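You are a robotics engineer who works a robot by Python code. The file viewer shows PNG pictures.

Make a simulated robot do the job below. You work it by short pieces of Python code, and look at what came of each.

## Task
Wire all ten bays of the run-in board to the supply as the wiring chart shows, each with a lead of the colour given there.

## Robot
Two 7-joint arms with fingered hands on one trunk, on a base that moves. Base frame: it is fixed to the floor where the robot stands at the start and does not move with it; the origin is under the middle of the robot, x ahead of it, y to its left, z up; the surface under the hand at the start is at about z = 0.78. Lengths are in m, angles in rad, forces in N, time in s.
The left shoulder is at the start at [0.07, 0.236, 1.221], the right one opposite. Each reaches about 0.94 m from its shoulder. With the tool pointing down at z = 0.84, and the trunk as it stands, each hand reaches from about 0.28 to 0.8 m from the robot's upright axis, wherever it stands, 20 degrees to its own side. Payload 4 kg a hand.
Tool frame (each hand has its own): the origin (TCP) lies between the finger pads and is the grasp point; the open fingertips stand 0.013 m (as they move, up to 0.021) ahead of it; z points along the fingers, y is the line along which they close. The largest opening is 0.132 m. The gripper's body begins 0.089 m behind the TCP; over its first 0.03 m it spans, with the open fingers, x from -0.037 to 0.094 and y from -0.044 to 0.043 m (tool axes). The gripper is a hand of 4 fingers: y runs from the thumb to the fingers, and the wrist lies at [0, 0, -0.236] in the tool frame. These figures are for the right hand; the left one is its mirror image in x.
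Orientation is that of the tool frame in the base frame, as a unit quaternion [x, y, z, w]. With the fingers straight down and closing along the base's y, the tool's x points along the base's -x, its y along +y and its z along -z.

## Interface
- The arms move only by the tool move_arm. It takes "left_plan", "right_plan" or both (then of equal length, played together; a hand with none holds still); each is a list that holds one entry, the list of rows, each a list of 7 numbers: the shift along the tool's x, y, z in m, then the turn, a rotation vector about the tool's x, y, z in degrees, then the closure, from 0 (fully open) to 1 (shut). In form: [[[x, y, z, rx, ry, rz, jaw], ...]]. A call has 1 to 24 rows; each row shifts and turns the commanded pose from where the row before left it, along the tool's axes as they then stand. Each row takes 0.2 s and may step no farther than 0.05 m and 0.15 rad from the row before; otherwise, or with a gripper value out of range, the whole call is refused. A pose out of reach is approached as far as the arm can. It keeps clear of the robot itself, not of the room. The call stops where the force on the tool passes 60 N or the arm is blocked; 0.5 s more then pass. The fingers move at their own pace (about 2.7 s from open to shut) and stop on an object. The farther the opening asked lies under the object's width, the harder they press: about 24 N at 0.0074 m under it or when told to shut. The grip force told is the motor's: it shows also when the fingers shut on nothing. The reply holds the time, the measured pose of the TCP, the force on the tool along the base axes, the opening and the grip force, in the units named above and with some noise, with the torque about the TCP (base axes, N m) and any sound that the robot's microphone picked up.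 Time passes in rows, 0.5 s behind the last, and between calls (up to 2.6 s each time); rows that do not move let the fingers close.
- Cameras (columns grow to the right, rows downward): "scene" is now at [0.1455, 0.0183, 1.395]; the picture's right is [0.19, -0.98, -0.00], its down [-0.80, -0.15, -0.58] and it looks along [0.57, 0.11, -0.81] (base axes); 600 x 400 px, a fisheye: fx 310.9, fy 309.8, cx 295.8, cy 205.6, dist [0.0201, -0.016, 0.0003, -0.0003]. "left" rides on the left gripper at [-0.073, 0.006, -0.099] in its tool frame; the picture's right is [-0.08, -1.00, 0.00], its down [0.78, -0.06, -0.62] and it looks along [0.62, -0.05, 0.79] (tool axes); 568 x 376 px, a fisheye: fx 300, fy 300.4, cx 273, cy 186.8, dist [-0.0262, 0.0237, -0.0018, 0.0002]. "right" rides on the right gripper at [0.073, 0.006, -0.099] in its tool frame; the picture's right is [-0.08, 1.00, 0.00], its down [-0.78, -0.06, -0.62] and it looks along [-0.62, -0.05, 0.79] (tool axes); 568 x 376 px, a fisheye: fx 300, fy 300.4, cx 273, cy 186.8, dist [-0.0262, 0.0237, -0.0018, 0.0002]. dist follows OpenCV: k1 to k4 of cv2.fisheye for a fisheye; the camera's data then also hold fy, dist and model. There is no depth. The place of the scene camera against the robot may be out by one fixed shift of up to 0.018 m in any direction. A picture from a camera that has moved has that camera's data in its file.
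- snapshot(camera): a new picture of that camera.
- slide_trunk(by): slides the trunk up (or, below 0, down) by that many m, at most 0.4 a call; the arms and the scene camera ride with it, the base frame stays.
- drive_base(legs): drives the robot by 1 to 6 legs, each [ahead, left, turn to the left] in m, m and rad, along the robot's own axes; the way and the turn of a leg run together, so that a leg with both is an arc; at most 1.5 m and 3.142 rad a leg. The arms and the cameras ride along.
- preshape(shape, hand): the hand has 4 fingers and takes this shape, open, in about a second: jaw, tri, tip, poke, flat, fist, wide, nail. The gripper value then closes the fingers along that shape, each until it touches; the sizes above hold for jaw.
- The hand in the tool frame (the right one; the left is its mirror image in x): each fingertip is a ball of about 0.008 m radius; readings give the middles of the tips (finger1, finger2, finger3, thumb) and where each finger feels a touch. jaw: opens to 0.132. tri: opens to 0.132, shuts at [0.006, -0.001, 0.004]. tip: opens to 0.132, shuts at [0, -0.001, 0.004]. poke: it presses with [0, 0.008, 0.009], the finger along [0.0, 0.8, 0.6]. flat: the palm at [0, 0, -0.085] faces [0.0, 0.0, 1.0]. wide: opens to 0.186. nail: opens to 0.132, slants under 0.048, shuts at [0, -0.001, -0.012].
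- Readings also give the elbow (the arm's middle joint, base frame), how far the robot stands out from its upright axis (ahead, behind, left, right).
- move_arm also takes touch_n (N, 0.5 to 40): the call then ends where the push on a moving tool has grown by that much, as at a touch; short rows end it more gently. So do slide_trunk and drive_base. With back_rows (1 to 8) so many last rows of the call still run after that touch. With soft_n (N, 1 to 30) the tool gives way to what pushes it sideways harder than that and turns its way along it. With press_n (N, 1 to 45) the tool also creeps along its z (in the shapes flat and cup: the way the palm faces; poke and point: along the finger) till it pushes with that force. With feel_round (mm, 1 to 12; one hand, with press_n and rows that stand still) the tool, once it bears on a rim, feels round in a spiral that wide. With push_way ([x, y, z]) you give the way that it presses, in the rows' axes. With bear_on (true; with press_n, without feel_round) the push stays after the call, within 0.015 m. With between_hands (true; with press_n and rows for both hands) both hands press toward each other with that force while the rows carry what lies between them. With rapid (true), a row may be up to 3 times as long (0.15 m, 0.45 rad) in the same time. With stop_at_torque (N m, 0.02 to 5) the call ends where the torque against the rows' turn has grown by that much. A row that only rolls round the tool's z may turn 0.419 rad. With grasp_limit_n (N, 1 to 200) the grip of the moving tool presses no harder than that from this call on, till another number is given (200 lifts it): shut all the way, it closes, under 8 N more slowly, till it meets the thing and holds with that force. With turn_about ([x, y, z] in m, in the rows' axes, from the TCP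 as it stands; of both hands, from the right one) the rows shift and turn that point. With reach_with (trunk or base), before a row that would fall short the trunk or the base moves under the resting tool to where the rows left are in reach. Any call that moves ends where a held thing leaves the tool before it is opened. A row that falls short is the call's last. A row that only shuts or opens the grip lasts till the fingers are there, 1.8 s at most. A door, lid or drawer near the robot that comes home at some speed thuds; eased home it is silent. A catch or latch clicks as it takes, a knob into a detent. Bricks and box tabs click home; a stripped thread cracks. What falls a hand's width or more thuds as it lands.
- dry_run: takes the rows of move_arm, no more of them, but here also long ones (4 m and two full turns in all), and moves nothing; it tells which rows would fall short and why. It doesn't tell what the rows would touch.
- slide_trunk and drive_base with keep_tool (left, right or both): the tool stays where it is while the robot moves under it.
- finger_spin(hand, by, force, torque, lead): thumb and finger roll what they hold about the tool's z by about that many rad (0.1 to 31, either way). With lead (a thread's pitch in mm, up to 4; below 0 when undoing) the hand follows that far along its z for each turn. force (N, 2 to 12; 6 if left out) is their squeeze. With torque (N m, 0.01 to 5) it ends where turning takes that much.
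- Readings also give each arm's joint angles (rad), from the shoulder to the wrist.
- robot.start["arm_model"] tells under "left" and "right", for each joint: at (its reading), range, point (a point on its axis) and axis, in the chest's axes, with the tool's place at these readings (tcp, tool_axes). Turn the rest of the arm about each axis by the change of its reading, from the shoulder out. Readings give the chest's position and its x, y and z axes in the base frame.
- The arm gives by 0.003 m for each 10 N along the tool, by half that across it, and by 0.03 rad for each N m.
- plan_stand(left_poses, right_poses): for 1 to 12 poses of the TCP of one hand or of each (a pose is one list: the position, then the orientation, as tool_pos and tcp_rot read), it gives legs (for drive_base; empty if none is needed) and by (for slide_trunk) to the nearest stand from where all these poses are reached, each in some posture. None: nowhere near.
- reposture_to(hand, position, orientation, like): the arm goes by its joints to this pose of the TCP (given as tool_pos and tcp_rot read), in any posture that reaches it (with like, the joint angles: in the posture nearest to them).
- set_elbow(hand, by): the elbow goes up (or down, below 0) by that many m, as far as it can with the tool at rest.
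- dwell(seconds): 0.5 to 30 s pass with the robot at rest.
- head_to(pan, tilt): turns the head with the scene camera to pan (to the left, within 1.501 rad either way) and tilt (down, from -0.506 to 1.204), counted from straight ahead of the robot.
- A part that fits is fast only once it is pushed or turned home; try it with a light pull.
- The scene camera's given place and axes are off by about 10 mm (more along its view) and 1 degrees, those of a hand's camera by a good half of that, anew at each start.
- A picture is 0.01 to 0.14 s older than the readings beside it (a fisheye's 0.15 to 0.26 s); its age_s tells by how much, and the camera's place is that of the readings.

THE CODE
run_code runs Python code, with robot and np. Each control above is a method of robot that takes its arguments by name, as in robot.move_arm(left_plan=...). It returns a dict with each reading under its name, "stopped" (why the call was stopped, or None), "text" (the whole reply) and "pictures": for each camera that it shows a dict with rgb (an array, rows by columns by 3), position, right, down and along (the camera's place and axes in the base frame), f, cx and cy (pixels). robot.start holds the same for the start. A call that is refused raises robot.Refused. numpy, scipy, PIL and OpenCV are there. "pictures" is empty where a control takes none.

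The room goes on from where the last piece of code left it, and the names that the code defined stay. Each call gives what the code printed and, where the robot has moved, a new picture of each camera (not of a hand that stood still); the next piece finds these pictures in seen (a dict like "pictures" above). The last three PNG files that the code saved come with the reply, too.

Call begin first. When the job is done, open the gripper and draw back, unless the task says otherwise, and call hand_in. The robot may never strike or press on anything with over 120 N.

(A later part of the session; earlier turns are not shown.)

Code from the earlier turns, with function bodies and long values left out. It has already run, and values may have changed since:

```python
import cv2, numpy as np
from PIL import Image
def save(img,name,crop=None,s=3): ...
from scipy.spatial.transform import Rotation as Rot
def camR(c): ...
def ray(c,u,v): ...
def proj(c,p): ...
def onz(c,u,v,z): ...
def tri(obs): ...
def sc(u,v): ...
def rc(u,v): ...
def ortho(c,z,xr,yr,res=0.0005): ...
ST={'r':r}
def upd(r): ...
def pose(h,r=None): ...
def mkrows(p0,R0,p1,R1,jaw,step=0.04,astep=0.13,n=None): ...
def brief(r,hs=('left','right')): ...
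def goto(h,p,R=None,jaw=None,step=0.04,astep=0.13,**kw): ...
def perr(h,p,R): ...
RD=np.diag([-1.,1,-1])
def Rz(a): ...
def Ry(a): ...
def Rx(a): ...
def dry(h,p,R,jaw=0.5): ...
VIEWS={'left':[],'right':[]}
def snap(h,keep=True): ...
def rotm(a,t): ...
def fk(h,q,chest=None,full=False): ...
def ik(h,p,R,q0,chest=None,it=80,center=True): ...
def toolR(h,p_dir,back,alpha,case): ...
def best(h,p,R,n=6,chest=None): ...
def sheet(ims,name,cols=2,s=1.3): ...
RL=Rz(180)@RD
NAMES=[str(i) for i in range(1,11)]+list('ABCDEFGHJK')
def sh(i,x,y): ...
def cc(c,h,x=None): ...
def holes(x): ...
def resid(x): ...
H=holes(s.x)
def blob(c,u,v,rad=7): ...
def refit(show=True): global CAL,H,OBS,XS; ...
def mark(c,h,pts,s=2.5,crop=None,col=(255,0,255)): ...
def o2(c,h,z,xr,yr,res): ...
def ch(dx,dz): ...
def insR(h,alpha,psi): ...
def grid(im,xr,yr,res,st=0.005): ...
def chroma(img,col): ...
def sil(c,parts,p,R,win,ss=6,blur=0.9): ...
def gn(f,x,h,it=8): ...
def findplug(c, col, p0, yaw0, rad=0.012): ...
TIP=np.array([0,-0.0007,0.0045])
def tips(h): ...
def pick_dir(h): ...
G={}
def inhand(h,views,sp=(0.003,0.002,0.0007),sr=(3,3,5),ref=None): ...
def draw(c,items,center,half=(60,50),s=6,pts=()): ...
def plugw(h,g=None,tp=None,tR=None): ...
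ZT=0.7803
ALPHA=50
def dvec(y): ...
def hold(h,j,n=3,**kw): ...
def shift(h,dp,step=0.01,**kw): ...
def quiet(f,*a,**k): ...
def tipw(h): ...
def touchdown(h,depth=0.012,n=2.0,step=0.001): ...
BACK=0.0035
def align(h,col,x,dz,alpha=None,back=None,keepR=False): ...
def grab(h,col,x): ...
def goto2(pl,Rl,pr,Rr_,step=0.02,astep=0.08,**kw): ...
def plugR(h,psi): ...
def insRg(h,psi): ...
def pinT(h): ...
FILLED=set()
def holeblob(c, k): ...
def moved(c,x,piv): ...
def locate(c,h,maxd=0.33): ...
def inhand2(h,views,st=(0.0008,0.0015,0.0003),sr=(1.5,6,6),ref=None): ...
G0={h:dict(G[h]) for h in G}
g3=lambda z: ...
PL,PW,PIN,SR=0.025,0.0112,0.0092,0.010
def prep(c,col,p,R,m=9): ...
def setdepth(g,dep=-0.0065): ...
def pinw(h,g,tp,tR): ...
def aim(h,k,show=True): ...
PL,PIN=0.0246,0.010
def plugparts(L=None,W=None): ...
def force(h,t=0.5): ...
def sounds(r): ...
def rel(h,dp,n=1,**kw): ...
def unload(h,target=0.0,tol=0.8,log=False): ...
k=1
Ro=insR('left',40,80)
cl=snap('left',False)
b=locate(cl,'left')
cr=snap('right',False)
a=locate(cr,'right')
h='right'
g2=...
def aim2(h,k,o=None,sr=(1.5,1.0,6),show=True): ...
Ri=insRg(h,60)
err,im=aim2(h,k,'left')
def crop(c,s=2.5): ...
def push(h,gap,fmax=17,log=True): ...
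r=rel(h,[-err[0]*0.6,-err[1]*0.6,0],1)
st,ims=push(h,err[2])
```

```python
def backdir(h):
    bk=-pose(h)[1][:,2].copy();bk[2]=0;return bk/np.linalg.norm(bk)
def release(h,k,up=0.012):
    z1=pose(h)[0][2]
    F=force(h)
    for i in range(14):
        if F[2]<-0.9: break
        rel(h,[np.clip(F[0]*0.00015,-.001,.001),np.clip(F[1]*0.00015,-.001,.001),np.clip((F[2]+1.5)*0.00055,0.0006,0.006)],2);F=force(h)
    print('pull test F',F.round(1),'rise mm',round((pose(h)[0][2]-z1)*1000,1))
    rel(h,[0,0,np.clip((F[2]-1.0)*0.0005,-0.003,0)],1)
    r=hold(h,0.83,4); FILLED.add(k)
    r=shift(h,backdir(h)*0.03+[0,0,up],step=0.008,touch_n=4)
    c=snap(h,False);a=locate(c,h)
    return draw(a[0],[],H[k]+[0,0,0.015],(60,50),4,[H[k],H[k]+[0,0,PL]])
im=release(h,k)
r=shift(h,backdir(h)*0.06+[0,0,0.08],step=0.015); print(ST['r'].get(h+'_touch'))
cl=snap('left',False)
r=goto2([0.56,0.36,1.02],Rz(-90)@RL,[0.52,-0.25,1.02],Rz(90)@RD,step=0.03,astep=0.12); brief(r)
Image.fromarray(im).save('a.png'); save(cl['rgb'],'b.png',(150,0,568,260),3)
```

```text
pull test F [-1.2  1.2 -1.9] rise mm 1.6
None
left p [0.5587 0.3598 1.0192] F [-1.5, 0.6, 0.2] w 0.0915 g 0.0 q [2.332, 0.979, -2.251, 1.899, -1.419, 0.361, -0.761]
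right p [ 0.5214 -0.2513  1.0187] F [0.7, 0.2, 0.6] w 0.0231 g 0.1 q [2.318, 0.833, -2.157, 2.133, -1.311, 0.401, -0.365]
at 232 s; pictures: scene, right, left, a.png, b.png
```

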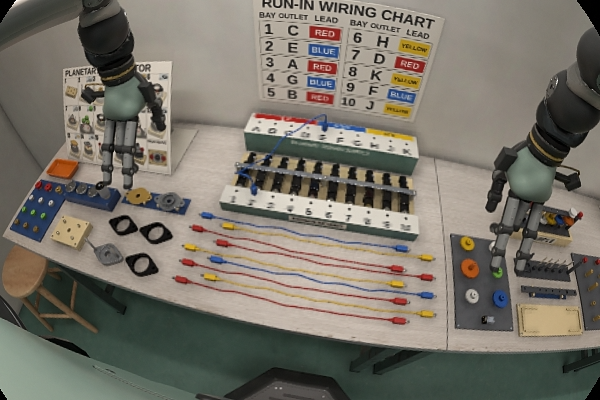

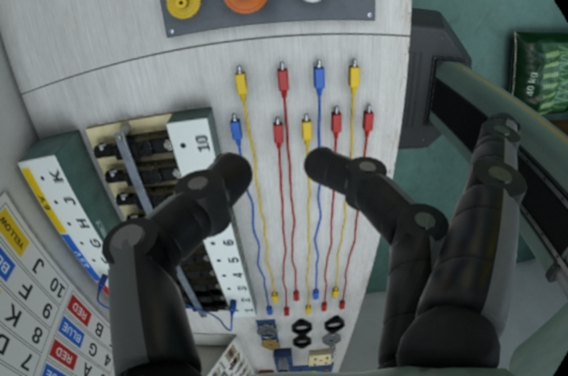

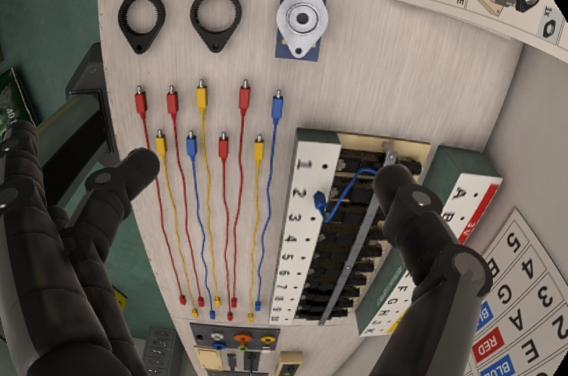

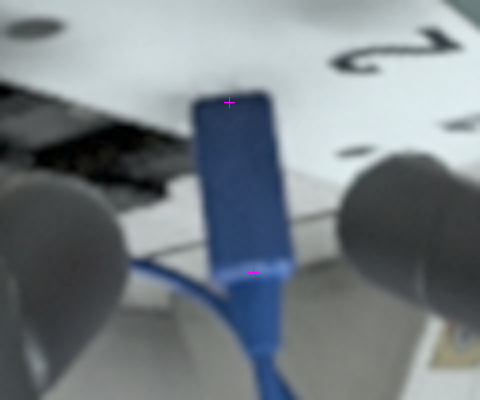

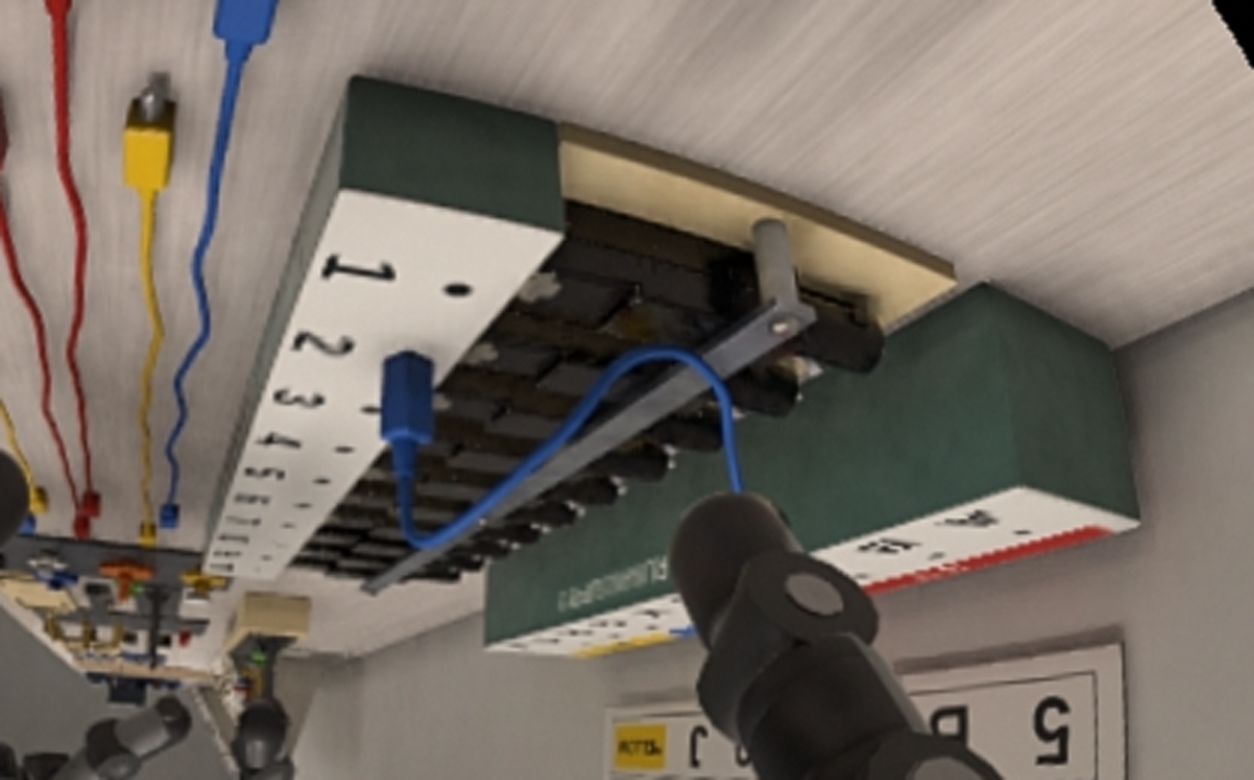

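```python
cl=snap('left',False);cr=snap('right',False)
LEADS=[('red',0.407,0.295,0.408,-0.158),('yellow',0.428,0.233,0.427,-0.218),('red',0.449,0.295,0.449,-0.158),('blue',0.47,0.233,0.469,-0.218),('yellow',0.486,0.303,0.487,-0.15),('red',0.511,0.233,0.511,-0.218),('red',0.535,0.303,0.523,-0.148),('yellow',0.557,0.233,0.56,-0.218),('blue',0.573,0.295,0.574,-0.158)]
PLG=[]
for col,xl,yl,xr_,yr_ in LEADS:
    a_=findplug(cc(cl,'left'),col,[xl,yl],90,0.009);b_=findplug(cc(cr,'right'),col,[xr_,yr_],-90,0.009)
    PLG.append(dict(col=col,left=a_[0],right=b_[0]));print(col,a_[0],round(a_[1],2),b_[0],round(b_[1],2))
def align(h,col,x,dz,alpha=None,side=0.0,keepR=False):
    c=snap(h,False); x,e=findplug(cc(c,h),col,x,x[2],0.008); d=dvec(x[2])
    R=pose(h)[1] if keepR else toolR(h,d,[0,0,1],alpha or ALPHA,'B')
    pc=np.array([x[0],x[1],ZT+0.0118+dz])-BACK*d+side*R[:,1]
    goto(h,pc-R@TIP,R,step=0.01)
    return x,e
def relplug(h,col,x):
    c=snap(h,False); x,e=findplug(cc(c,h),col,x,x[2],0.008); p,R=pose(h)
    g=dict(col=col,R=R.T@Rz(x[2]),p=R.T@(np.r_[x[:2],ZT+PW/2]-p))
    return x,e,g,c
def approach(h,col,x,side=0.0,alpha=None,jaw=0.845):
    d=dvec(x[2]);R=toolR(h,d,[0,0,1],alpha or ALPHA,'B');pc=np.array([x[0],x[1],ZT+0.012])-BACK*d
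    r=goto(h,pc-R@TIP+[0,0,0.08],R,jaw=0.7,step=0.03,astep=0.12)
    r=goto(h,pc-R@TIP+[0,0,0.03],R,step=0.02)
    e_=perr(h,pc-R@TIP+[0,0,0.03],R)
    if np.abs(e_[0]).max()>6 or np.abs(e_[1]).max()>2: print('FELL SHORT',e_,r['text'].split('\n')[-1]); return None
    hold(h,jaw,3)
    x,e=align(h,col,x,0.012,alpha,side)
    # small correction from the picture
    for i in range(2):
        x,e,g,c=relplug(h,col,x);p,R=pose(h)
        dp=np.r_[x[:2],0]-BACK*dvec(x[2])+side*R[:,1]-(p+R@TIP);dp[2]=0
        if i==0: dp[2]=ZT+0.0118+0.006-(p+R@TIP)[2]
        if np.linalg.norm(dp)>0.0012: rel(h,dp,2)
    r=touchdown(h,0.012);print('touch',bool(r['stopped']),r[h+'_wrist_force'],r.get(h+'_touch'),'tips z',tipw(h)[:,2])
    return x
def grab(h,col,x,second=True):
    if second:
        r=hold(h,0.895,3); F=force(h)
        if F[2]<1.0: r=touchdown(h,0.005,1.5)
        print('2nd',F,r.get(h+'_touch'),'tips z',tipw(h)[:,2])
    x,e,g,c=relplug(h,col,x); im0=crop(c,3)
    print('plug rel. to pinch mm',(g['R'].T@(g['p']-TIP)*1000).round(1),'fit',round(e,2))
    r=hold(h,1.0,4,grasp_limit_n=6); print('closed w',r[h+'_width'],'g',r[h+'_finger_force'],'F',r[h+'_mean force'],r.get(h+'_touch'))
    r=shift(h,[0,0,0.018],step=0.004)
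    r=hold(h,1.0,4,grasp_limit_n=22); print('lifted w',r[h+'_width'],'g',r[h+'_finger_force'],r.get(h+'_touch'))
    q=g['R'].T@(g['p']-TIP);q[1]=0;q[2]=-0.0065;g['p']=TIP+g['R']@q;G0[h]=g
    c=snap(h,False);g2,dx,e=inhand2(h,[(cc(c,h),c['tp'],c['tR'])],st=(0.003,0.002,0.0001),sr=(1,0.5,6));G0[h]=g2;G[h]=g2;print('inhand',dx.round(1),round(e,2))
    return np.hstack([im0,draw(cc(c,h),[plugw(h)],plugw(h)[0],(70,70),3)])
h='right';L_=PLG[0]
x=approach(h,'red',L_[h],side=0.003)
c=snap(h,False);Image.fromarray(crop(c,4)).save('a.png')
```

```text
red [ 0.4064  0.2936 93.3927] 0.27 [  0.4063  -0.1566 -91.6407] 0.19
yellow [ 0.4272  0.2322 91.5964] 0.27 [  0.427   -0.2174 -91.6194] 0.14
red [ 0.4488  0.2931 91.5912] 0.24 [  0.4482  -0.1565 -90.7559] 0.16
blue [ 0.4698  0.2331 90.4463] 0.15 [  0.469   -0.2175 -90.7263] 0.12
yellow [ 0.4859  0.301  90.6768] 0.17 [  0.4861  -0.1485 -90.4896] 0.12
red [ 0.5119  0.2313 90.4098] 0.2 [  0.5111  -0.2176 -90.3885] 0.09
red [ 0.5366  0.3024 88.1809] 0.12 [  0.5221  -0.1469 -91.9178] 0.27
yellow [ 0.5574  0.2309 90.3462] 0.17 [  0.5598  -0.2181 -89.2121] 0.08
blue [ 0.5757  0.2931 89.6466] 0.11 [  0.5745  -0.1569 -89.2365] 0.17
touch True [-0.8, -0.4, 3.6] [None, None, None, [-0.0057, -0.0219, 0.0148]] tips z [0.8182 0.7901 0.7884 0.7922]
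at 245 s; pictures: scene, right, a.png
```

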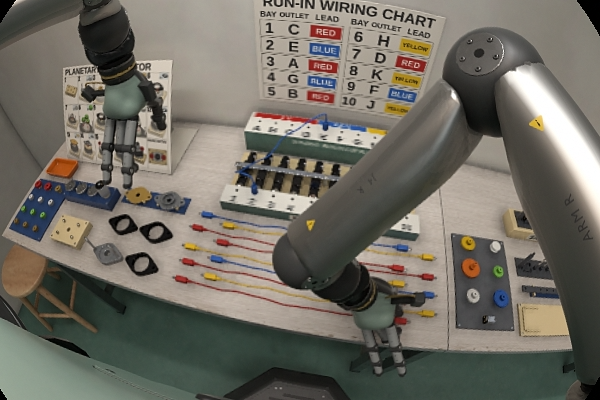

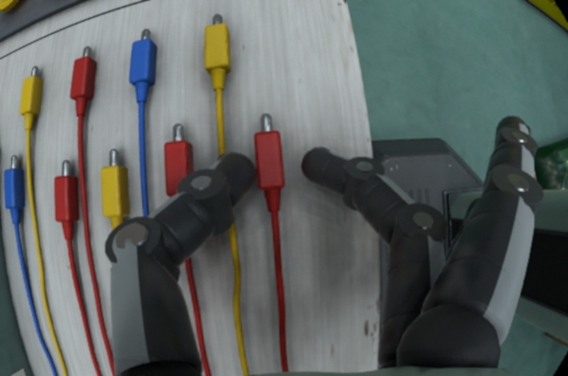

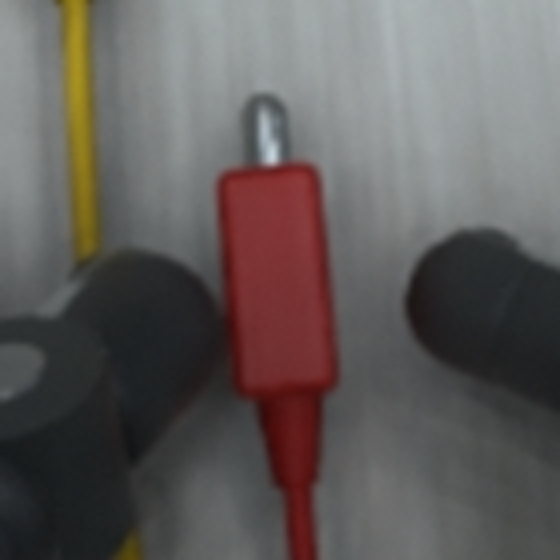

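```python
BACK=0.003
im=grab(h,'red',x);ims=[im]
def standby(h):
    p,R=pose(h);s=-1 if h=='right' else 1
    Rv_=Rz(90)@RD if h=='right' else Rz(-90)@RL
    return goto(h,[p[0],p[1]-s*0.025,0.845],Rx(s*10)@Rv_,step=0.01,astep=0.1)
r=standby('right');brief(r,['right'])
h='left';x=approach(h,'red',L_[h],side=0.0)
c=snap(h,False);ims.append(np.hstack([crop(c,3)]*2)); sheet(ims,'a.png',1,1)
```

```text
2nd [-0.84  0.41  3.08] [None, None, None, [-0.0055, -0.018, 0.0159]] tips z [0.8146 0.7908 0.7893 0.7918]
plug rel. to pinch mm [ 5.5 -3.1 -5.1] fit 0.07
closed w 0.0082 g 6.4 F [0.7, 0.03, 2.75] [None, [0.0002, 0.0055, 0.0054], None, [-0.0025, -0.0096, 0.0069]]
lifted w 0.0071 g 10.0 [None, [-0.0001, 0.0036, 0.0059], None, [-0.0004, -0.008, 0.0043]]
inhand [-2.8  0.1  0.  -0.9  0.  -1.2] 0.12
right p [ 0.401  -0.1258  0.8451] F [0.8, -0.4, 0.0] w 0.0071 g 10.0 q [1.97, 0.19, -2.239, 2.327, -1.042, -0.007, 0.408]
touch True [-0.3, 0.4, -0.4] None tips z [0.8192 0.7928 0.7902 0.7928]
at 266 s; pictures: scene, right, left, a.png
```

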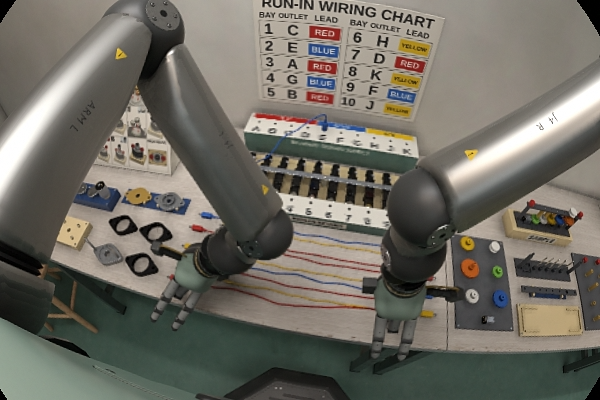

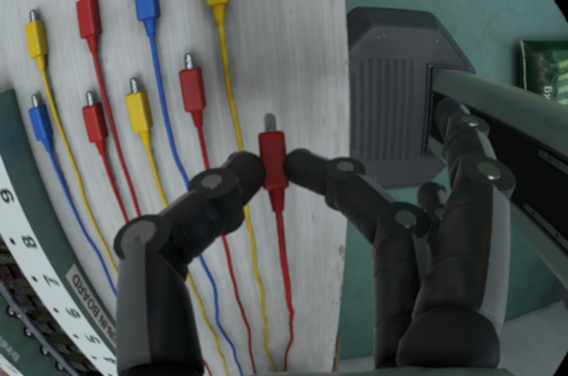

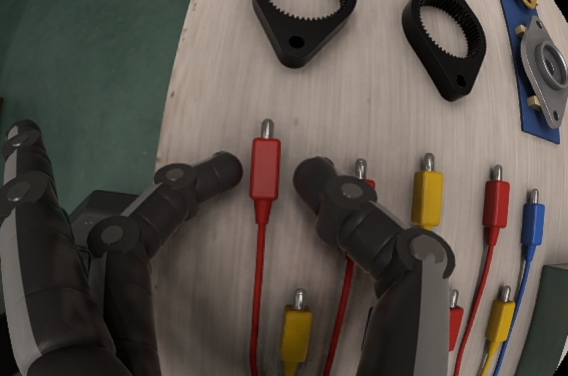

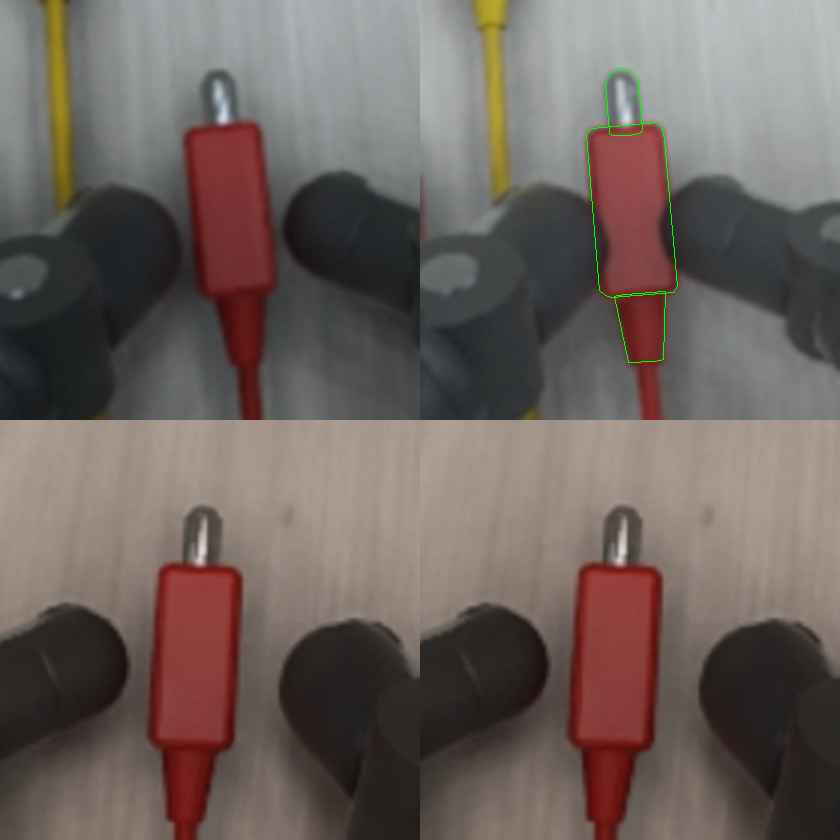

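```python
def settle(h,lo=0.6,hi=2.2):
    for i in range(6):
        F=force(h);t=ST['r'].get(h+'_touch')
        if F[2]>hi: rel(h,[0,0,(F[2]-1.3)*0.0005])
        elif F[2]<lo or not t: rel(h,[0,0,-0.0008])
        else: break
    return F
def grab(h,col,x):
    r=hold(h,0.895,3); F=settle(h)
    print('2nd',F,ST['r'].get(h+'_touch'),'tips z',tipw(h)[:,2])
    x,e,g,c=relplug(h,col,x); im0=crop(c,3)
    print('plug rel. to pinch mm',(g['R'].T@(g['p']-TIP)*1000).round(1),'fit',round(e,2))
    r=hold(h,1.0,4,grasp_limit_n=6); print('closed w',r[h+'_width'],'g',r[h+'_finger_force'],'F',r[h+'_mean force'],r.get(h+'_touch'))
    r=shift(h,[0,0,0.018],step=0.004)
    r=hold(h,1.0,4,grasp_limit_n=22); print('lifted w',r[h+'_width'],'g',r[h+'_finger_force'],r.get(h+'_touch'))
    q=g['R'].T@(g['p']-TIP);q[1]=0;q[2]=-0.0065;g['p']=TIP+g['R']@q;G0[h]=g
    c=snap(h,False);g2,dx,e=inhand2(h,[(cc(c,h),c['tp'],c['tR'])],st=(0.003,0.002,0.0001),sr=(1,0.5,6));G0[h]=g2;G[h]=g2;print('inhand',dx.round(1),round(e,2))
    return np.hstack([im0,draw(cc(c,h),[plugw(h)],plugw(h)[0],(70,70),3)])
def held(h):
    r=ST['r'];t=r.get(h+'_touch');return r[h+'_width']>0.005 and bool(t) and t[1] is not None and t[3] is not None
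im=grab('left','red',x); Image.fromarray(im).save('a.png'); print(held('left'),held('right'))
if held('left') and held('right'):
    r=standby('left')
    r=goto2([0.47,0.24,0.98],None,[0.47,-0.13,0.98],None); brief(r)
    r=goto2([0.60,0.22,1.02],insRg('left',55),[0.60,-0.12,1.02],insRg('right',60)); brief(r); print(r['left_elbow'],r['right_elbow'])
```

```text
2nd [-0.47 -0.62  1.48] [None, None, None, [0.0059, -0.0193, 0.0151]] tips z [0.8146 0.791  0.7888 0.7925]
plug rel. to pinch mm [ 2.7 -1.5 -5.9] fit 0.07
closed w 0.0098 g 2.9 F [0.12, -0.05, 0.18] [None, [0.0003, 0.0052, 0.0044], None, [0.0003, -0.0063, 0.0028]]
lifted w 0.0089 g 9.6 [None, [0.0004, 0.0059, 0.0051], None, [0.0002, -0.0055, 0.0032]]
inhand [ 1.8 -1.8  0.1  2.3  0.1 -1.2] 0.21
True True
left p [0.4677 0.2398 0.9801] F [0.4, 1.1, -0.3] w 0.0089 g 9.8 q [2.276, 0.679, -2.178, 2.327, -1.302, 0.293, -0.072]
right p [ 0.4682 -0.1318  0.9798] F [0.9, -1.6, 0.0] w 0.0069 g 10.1 q [2.271, 0.339, -2.121, 2.229, -1.14, 0.391, 0.18]
left p [0.6031 0.2202 1.0201] F [0.5, 0.3, 0.6] w 0.0089 g 10.1 q [2.096, 1.393, -2.147, 2.182, -0.613, 0.152, -0.059]
right p [ 0.6018 -0.1181  1.0186] F [0.7, 0.0, -0.1] w 0.0073 g 9.7 q [2.026, 1.141, -2.142, 2.213, -0.457, 0.044, 0.047]
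[0.2239, 0.5755, 1.2533] [0.2966, -0.5389, 1.2824]
at 283 s; pictures: scene, right, left, a.png
```

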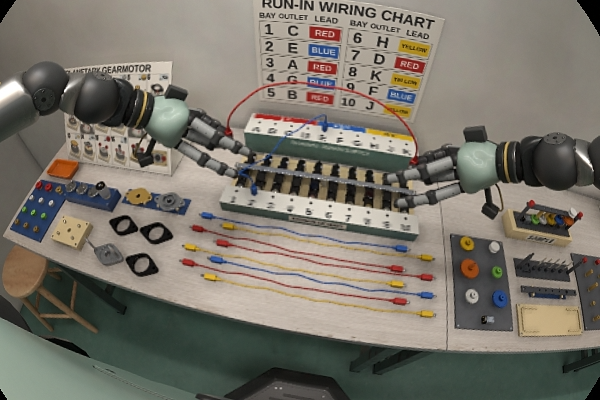

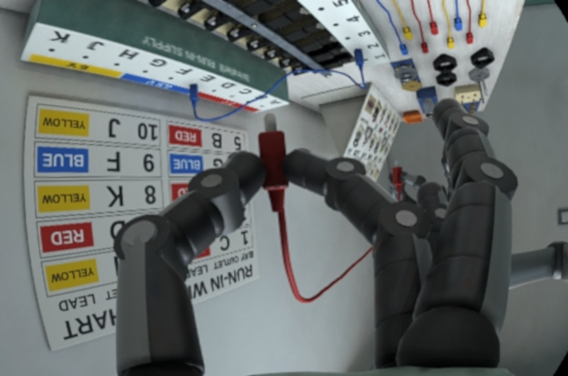

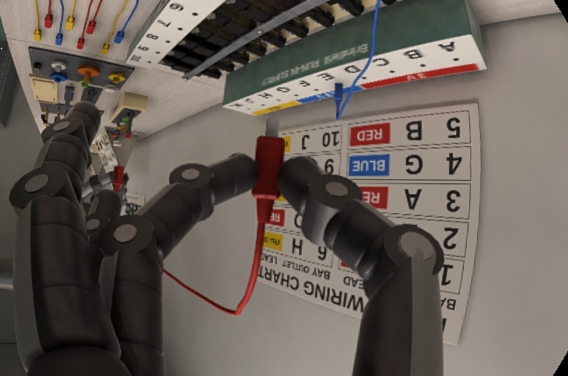

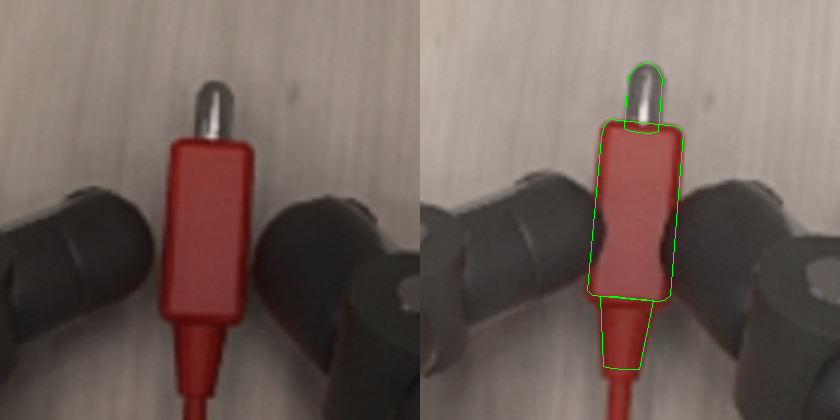

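```python
def hover(h,k,psi,z,step=0.01,corr=np.zeros(3)):
    Ri=insRg(h,psi); return goto(h,H[k]+[0,0,z]-Ri@pinT(h)-corr,Ri,step=step,astep=0.06)
h='left';k=NAMES.index('D');Ri=insRg(h,42)
r=goto2(H[k]+[0,0,0.11]-Ri@pinT(h),Ri,[0.79,-0.09,0.98],insRg('right',78)); brief(r)
r=hover(h,k,42,0.03); print(r[h+'_wrist_force'],r.get(h+'_touch'))
r=hover(h,k,42,0.014); print(r[h+'_wrist_force'],r.get(h+'_touch'))
err,im=aim2(h,k,'right'); Image.fromarray(im).save('a.png')
```

```text
left p [0.8438 0.109  0.9932] F [-0.1, -0.2, -0.1] w 0.0089 g 10.2 q [1.78, 0.641, -2.011, 1.445, -0.421, 0.061, 0.241]
right p [ 0.7903 -0.0918  0.9799] F [-1.3, 0.2, -0.2] w 0.008 g 9.9 q [1.77, 0.585, -2.124, 1.229, -0.302, 0.716, -0.209]
[-0.3, -0.2, 0.0] [None, [0.0005, 0.0059, 0.0051], None, [-0.0006, -0.0055, 0.0024]]
[-0.4, 0.1, 1.0] [None, [-0.0001, 0.0063, 0.0052], None, [-0.0003, -0.0059, 0.0031]]
pin-hole [ 1.82 -3.37 15.52] axis [ 0.123 -0.096 -0.988] dx [ 0.5  0.8 -1.1 -0.8  9.2 -0.4] fit 0.3 corr [-2.2 -0.3 -0.8] BCDFG
at 291 s; pictures: scene, right, left, a.png
```

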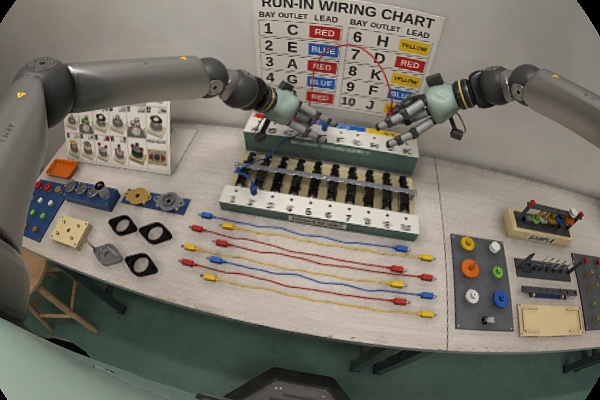

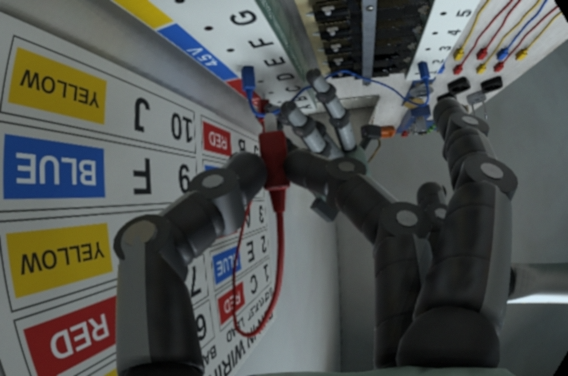

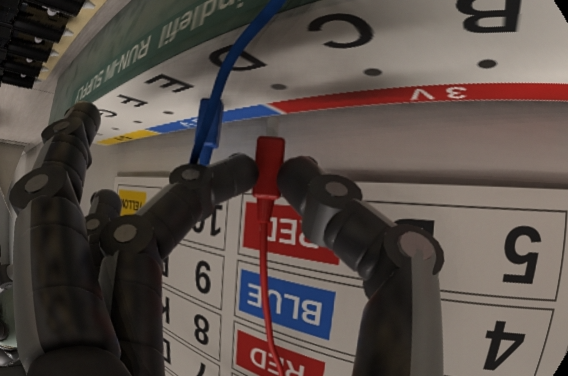

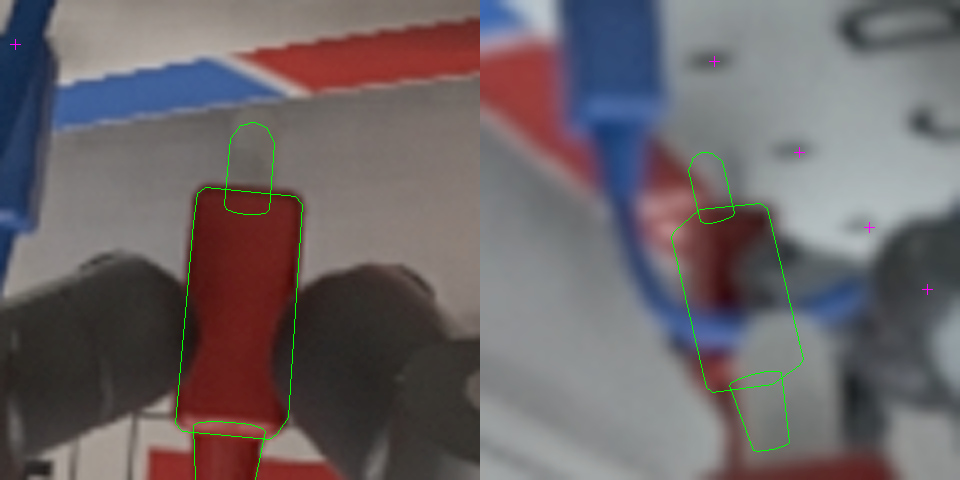

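```python
def other(h): return 'left' if h=='right' else 'right'
def twoview(h,st=(0.003,0.0015,0.0002),sr=(2,12,6)):
    o=other(h);c=snap(h,False);co=robot.snapshot(camera=o)['pictures'][o]
    a=cc(c,h);b=cc(co,o);tp,tR=c['tp'],c['tR']
    g=G0[h];parts=plugparts()[:2]
    def G_(x):
        R=g['R']@Rot.from_rotvec(np.radians(x[3:6])).as_matrix()
        return TIP+R@g['R'].T@(g['p']-TIP)+g['R']@x[:3],R
    def P_(x,i):
        p,R=G_(x); return tp+tR@p+(x[6]*b['right']+x[7]*b['down'] if i else 0),tR@R
    x=np.zeros(8)
    for rep in range(3):
        pre=[]
        for i,cm in enumerate((a,b)):
            win,t,w=prep(cm,g['col'],*P_(x,i));Y,X=np.mgrid[win[1]:win[3],win[0]:win[2]]
            for q,rad in(([0,0.012,0.005],0.0085),([0,-0.013,0.004],0.0102),([0,0.019,0.001],0.009),([0,0.026,-0.004],0.009))[:2+2*i]:
                if i and q[1]<0: continue
                qw=tp+tR@np.array(q)+(x[6]*b['right']+x[7]*b['down'] if i else 0);u=proj(cm,qw);w=w*(np.hypot(X-u[0],Y-u[1])>rad/np.linalg.norm(qw-cm['position'])*300)
            pre.append((cm,win,t,w))
        f=lambda x:np.concatenate([((sil(cm,parts,*P_(x,i),win)-t)*w).ravel()*(1.5 if i else 0.7) for i,(cm,win,t,w) in enumerate(pre)]+[1.0*x/np.r_[st,sr,0.003,0.003]])
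        x,rs=gn(f,x,[.0002,.0002,.0002,1,1.5,1,.0004,.0004])
    g2=dict(g);g2['p'],g2['R']=G_(x)
    print(h,'twoview',(x*[1e3,1e3,1e3,1,1,1,1e3,1e3]).round(1),'fit',round(float(np.sqrt((rs**2).sum()/sum(q[2].sum() for q in pre))),2))
    im=np.hstack([draw(a,[P_(x,0)],P_(x,0)[0],(50,60),4),draw(b,[P_(x,1)],P_(x,1)[0],(25,30),8)])
    return g2,im
G['left']=dict(G0['left'])
def gauge(h):
    s=1 if h=='left' else -1;o=other(h);y0=0.04
    P_={h:[0.72,y0+s*0.08,1.0],o:[0.68,y0-s*0.085,1.055]};R_={h:insRg(h,45),o:insRg(o,66)}
    goto2(P_['left'],R_['left'],P_['right'],R_['right'])
    return twoview(h)
r=hover('left',k,42,0.10,0.015)
gl,im1=gauge('left');gr,im2=gauge('right')
sheet([im1,im2],'a.png',1,1)
```

```text
left twoview [ 0.   1.3  0.  -1.  -0.4 -0.5  2.   3. ] fit 0.2
right twoview [ 1.8  0.9  0.1  0.5  0.5 -0.4 -0.5  1.1] fit 0.27
at 298 s; pictures: scene, right, left, a.png
```

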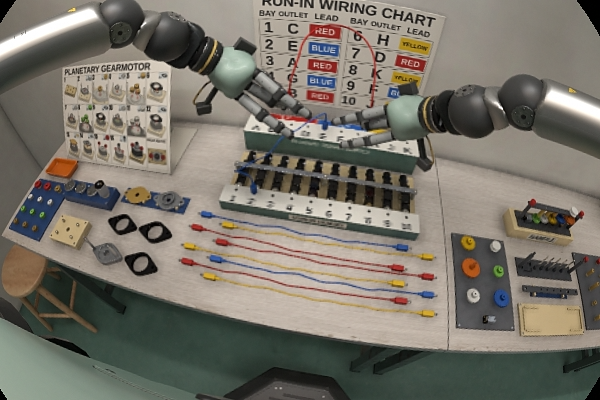

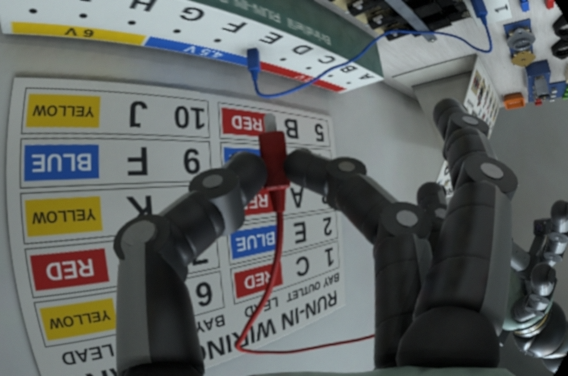

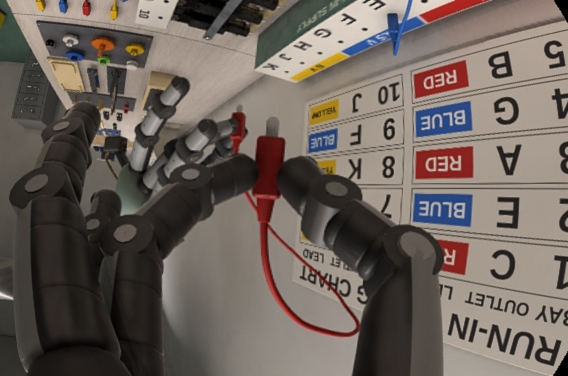

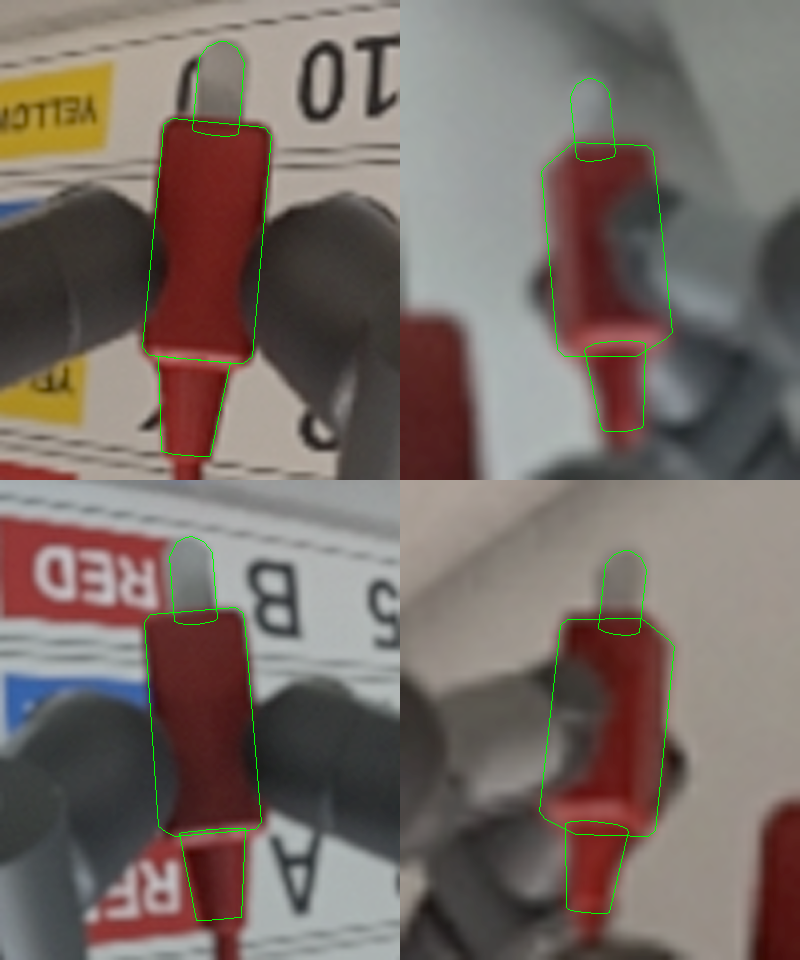

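```python
G0['left']=gl;G['left']=dict(gl);G0['right']=gr;G['right']=dict(gr)
def aim1(h,k,show=True):
    c=snap(h,False);a=locate(c,h)
    g2,dx,e=inhand2(h,[a[:3]],st=(0.001,0.001,0.00005),sr=(0.3,0.2,1.5));G[h]=g2
    err=pinw(h,g2,a[1],a[2])-H[k];pw=plugw(h,g2,a[1],a[2])
    if show: print('pin-hole',(err*1000).round(1),'axis',pw[1][:,0].round(2),'dx',dx.round(1),'fit',round(e,2),'corr',(a[3][:3]*1000).round(1),','.join(a[4]),'F',ST['r'][h+'_mean force'])
    return err,draw(a[0],[pw],pw[0]+pw[1][:,0]*0.012,(60,60),3,H)
def lineup(h,k):
    ims=[];err,im=aim1(h,k);ims.append(im)
    for i in range(4):
        zt=0.005 if i==0 else 0.0035
        rel(h,[-err[0],-err[1],zt-err[2]],2);err,im=aim1(h,k)
        if np.hypot(err[0],err[1])<0.0009 and err[2]<0.006: break
    ims.append(im);return err,ims
h='left';Ri=insRg(h,42)
r=goto2(H[k]+[0,0,0.11]-Ri@pinT(h),Ri,[0.68,-0.12,1.0],insRg('right',62))
r=hover(h,k,42,0.014)
err,ims=lineup(h,k); sheet(ims,'a.png',2,1)
```

```text
pin-hole [-0.7  0.6 14.3] axis [ 0.    0.01 -1.  ] dx [-0.4  0.5  0.  -0.1  0.  -0.3] fit 0.22 corr [-0.8  0.3 -0.4] B,C,D,F,G,H,J F [0.22, 0.44, -0.03]
pin-hole [ 1.5 -0.6  7. ] axis [ 0.01  0.01 -1.  ] dx [-3.2  1.1 -0.  -0.1  0.  -0.4] fit 0.12 corr [0. 0. 0.]  F [-0.02, 0.07, 0.02]
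pin-hole [0.4 1.5 0.9] axis [ 0.01  0.01 -1.  ] dx [ 0.2 -2.1  0.  -0.1  0.  -0.7] fit 0.2 corr [-1.1 -0.4  0.1] B,F,G F [-0.12, 0.32, 0.09]
pin-hole [-1.4  1.2  3.4] axis [ 0.01  0.01 -1.  ] dx [-1.8 -0.6 -0.  -0.1  0.  -0.6] fit 0.17 corr [-1.4  0.9 -0.6] B,D,F F [0.1, 0.01, 0.04]
pin-hole [ 0.2 -0.3  3.2] axis [ 0.01  0.01 -1.  ] dx [ 0.1  0.3  0.  -0.1  0.  -0.4] fit 0.13 corr [-1.   0.4  0.1] B,C,D,F,G,H,J F [-0.07, 0.14, -0.31]
at 309 s; pictures: scene, right, left, a.png
```

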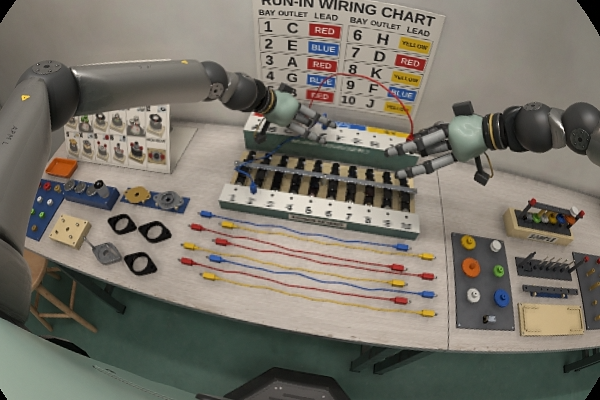

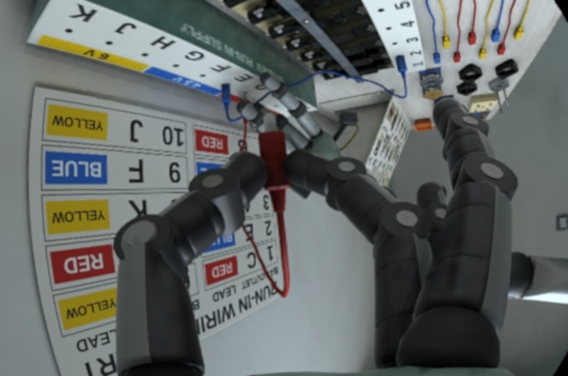

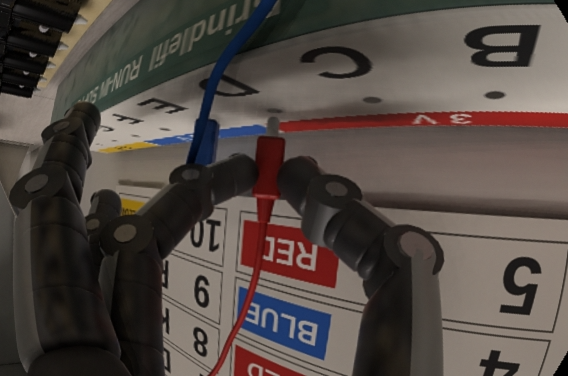

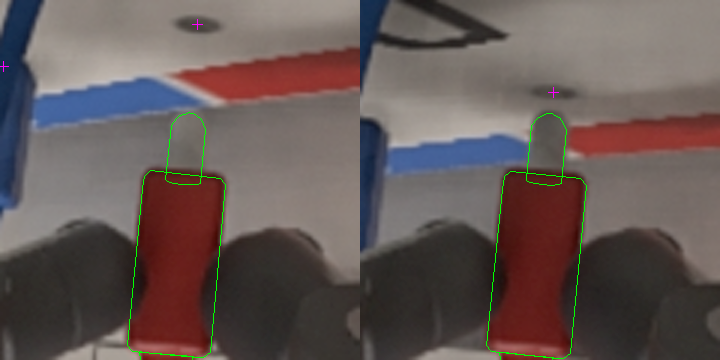

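```python
MOUNT={}
for hh in VIEWS:
    ps=np.array([c['tR'].T@(c['position']-c['tp']) for c in VIEWS[hh]]);Rs=Rot.from_matrix([c['tR'].T@camR(c) for c in VIEWS[hh]]).mean().as_matrix()
    MOUNT[hh]=(np.median(ps,0),Rs);print(MOUNT[hh][0],ps.std(0))
def snap(h,keep=False):
    if h=='scene': return robot.snapshot(camera=h)['pictures'][h]
    for i in range(6):
        p0=pose(h)[0];r=upd(robot.dwell(seconds=0.5));c=robot.snapshot(camera=h)['pictures'][h]
        U,_,Vt=np.linalg.svd(camR(c)@MOUNT[h][1].T);c['tR']=U@Vt;c['tp']=c['position']-c['tR']@MOUNT[h][0]
        if np.linalg.norm(c['tp']-p0)<0.0005 and np.linalg.norm(c['tp']-pose(h)[0])<0.0004: break
    c['n']=i
    return c
err,im=aim1(h,k);ims=[im]
if np.hypot(*err[:2])>0.001:
    rel(h,[-err[0],-err[1],0]);err,im=aim1(h,k);ims=[im]
st,im2=push(h,err[2]);ims+=[cv2.resize(i,(360,360)) for i in im2]
sheet(ims,'a.png',3,1)
```

```text
[-0.0726  0.0049 -0.0988] [0.001  0.0009 0.001 ]
[ 0.0734  0.006  -0.0989] [0.0007 0.0007 0.0009]
pin-hole [ 1.2 -0.9  3. ] axis [ 0.01  0.01 -1.  ] dx [-1.7 -0.7  0.  -0.1  0.  -0.6] fit 0.17 corr [-0.9  0.4  0.1] B,C,D,F,G,H,J F [-0.05, -0.24, 0.12]
pin-hole [ 0.3 -0.5  2.9] axis [ 0.01  0.01 -1.  ] dx [-1.7 -0.7  0.  -0.1  0.  -0.6] fit 0.17 corr [-0.2  1.8 -0.9] B,D,F F [-0.48, 0.39, 0.08]
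seated [(-0.2, 0.8), (0.7, 2.1), (1.6, 3.1), (2.1, 3.7), (2.2, 4.7), (3.8, 5.3), (5.9, 7.7), (5.6, 9.4), (6.7, 11.5), (9.2, 9.5), (9.6, 9.4), (10.4, 11.2), (10.6, 12.5), (10.8, 15.4)] F [-0.8  2.  15.4] w 0.0098 [None, [0.0004, 0.0063, 0.0038], None, [-0.0001, -0.0062, 0.0023]]
at 337 s; pictures: scene, left, a.png
```

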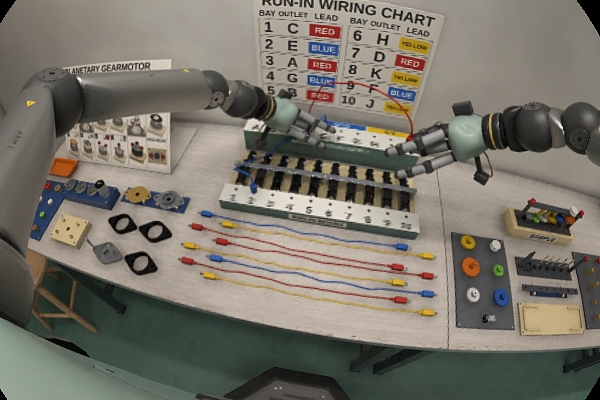

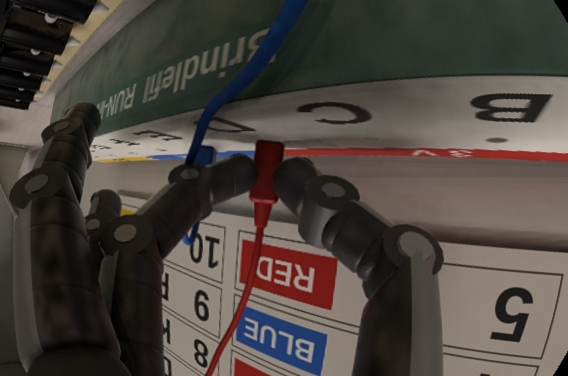

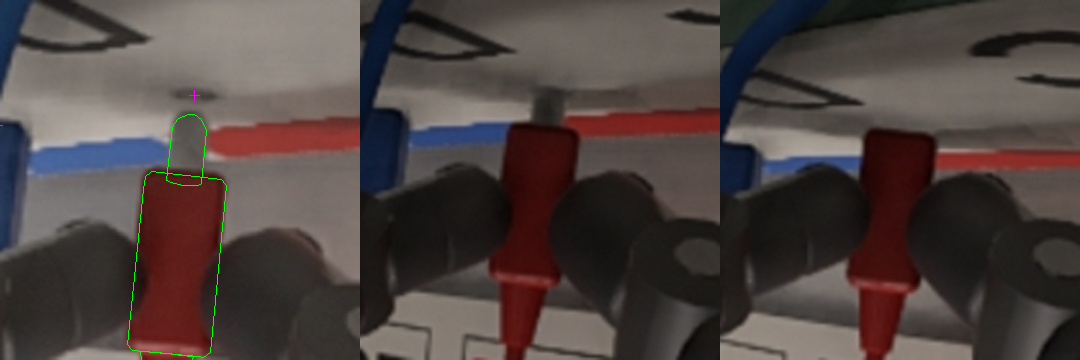

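```python
MOUNT['left']=(np.array([-0.073,0.006,-0.099]),MOUNT['left'][1]);MOUNT['right']=(np.array([0.073,0.006,-0.099]),MOUNT['right'][1])
def tpose(h):
    c=robot.snapshot(camera=h)['pictures'][h];U,_,Vt=np.linalg.svd(camR(c)@MOUNT[h][1].T);R=U@Vt
    return c['position']-R@MOUNT[h][0],R
def depart(h,back=0.03,up=0.11):
    r=shift(h,backdir(h)*back+[0,0,up],step=0.012,touch_n=3)
    print('depart',r['stopped'],r[h+'_wrist_force'],r.get(h+'_touch'));return r
PARK={'left':([0.54,0.34,1.02],Rz(-90)@RL),'right':([0.52,-0.25,1.02],Rz(90)@RD)}
def park(h):
    p,R=pose(h);s=1 if h=='left' else -1
    if p[0]>0.7: goto(h,[0.70,p[1]+s*0.06,1.03],R,step=0.025)
    return goto(h,*PARK[h],step=0.03,astep=0.12)
im=release('left',k);r=depart('left');s1=snap('scene')
if not r['stopped']:
    park('left')
    h='right';k=6
    r=hover(h,k,60,0.10,0.015);r=hover(h,k,60,0.014)
    err,ims=lineup(h,k); sheet([cv2.resize(im,(432,360))[:,36:396]]+ims,'a.png',3,1)
save(s1['rgb'],'b.png',(180,20,480,220),3)
```

```text
pull test F [ 0.8 -0.2 -3. ] rise mm 0.2
depart None [-0.2, 0.0, 0.1] None
pin-hole [ 1.4 -0.4 14.2] axis [ 0.03 -0.01 -1.  ] dx [-0.4 -1.1  0.  -0.1  0.   1.6] fit 0.15 corr [ 1.  -0.9  0.3] 3,4,5,6,7,8,9 F [-0.16, 0.03, -0.43]
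pin-hole [-0.5 -1.2  5.2] axis [ 0.03 -0.01 -1.  ] dx [-0.4 -1.1  0.  -0.5  0.   1.6] fit 0.15 corr [ 0.8 -2.4 -0.3] 5,6,7,8,9 F [-0.29, -0.03, -0.12]
pin-hole [0.3 0.4 3.4] axis [ 0.03 -0.01 -1.  ] dx [-0.5 -1.1  0.  -0.3  0.   1.7] fit 0.15 corr [ 1.1 -2.2 -1.1] 7,8,9 F [-0.26, -0.12, -0.06]
at 373 s; pictures: scene, right, left, a.png, b.png
```

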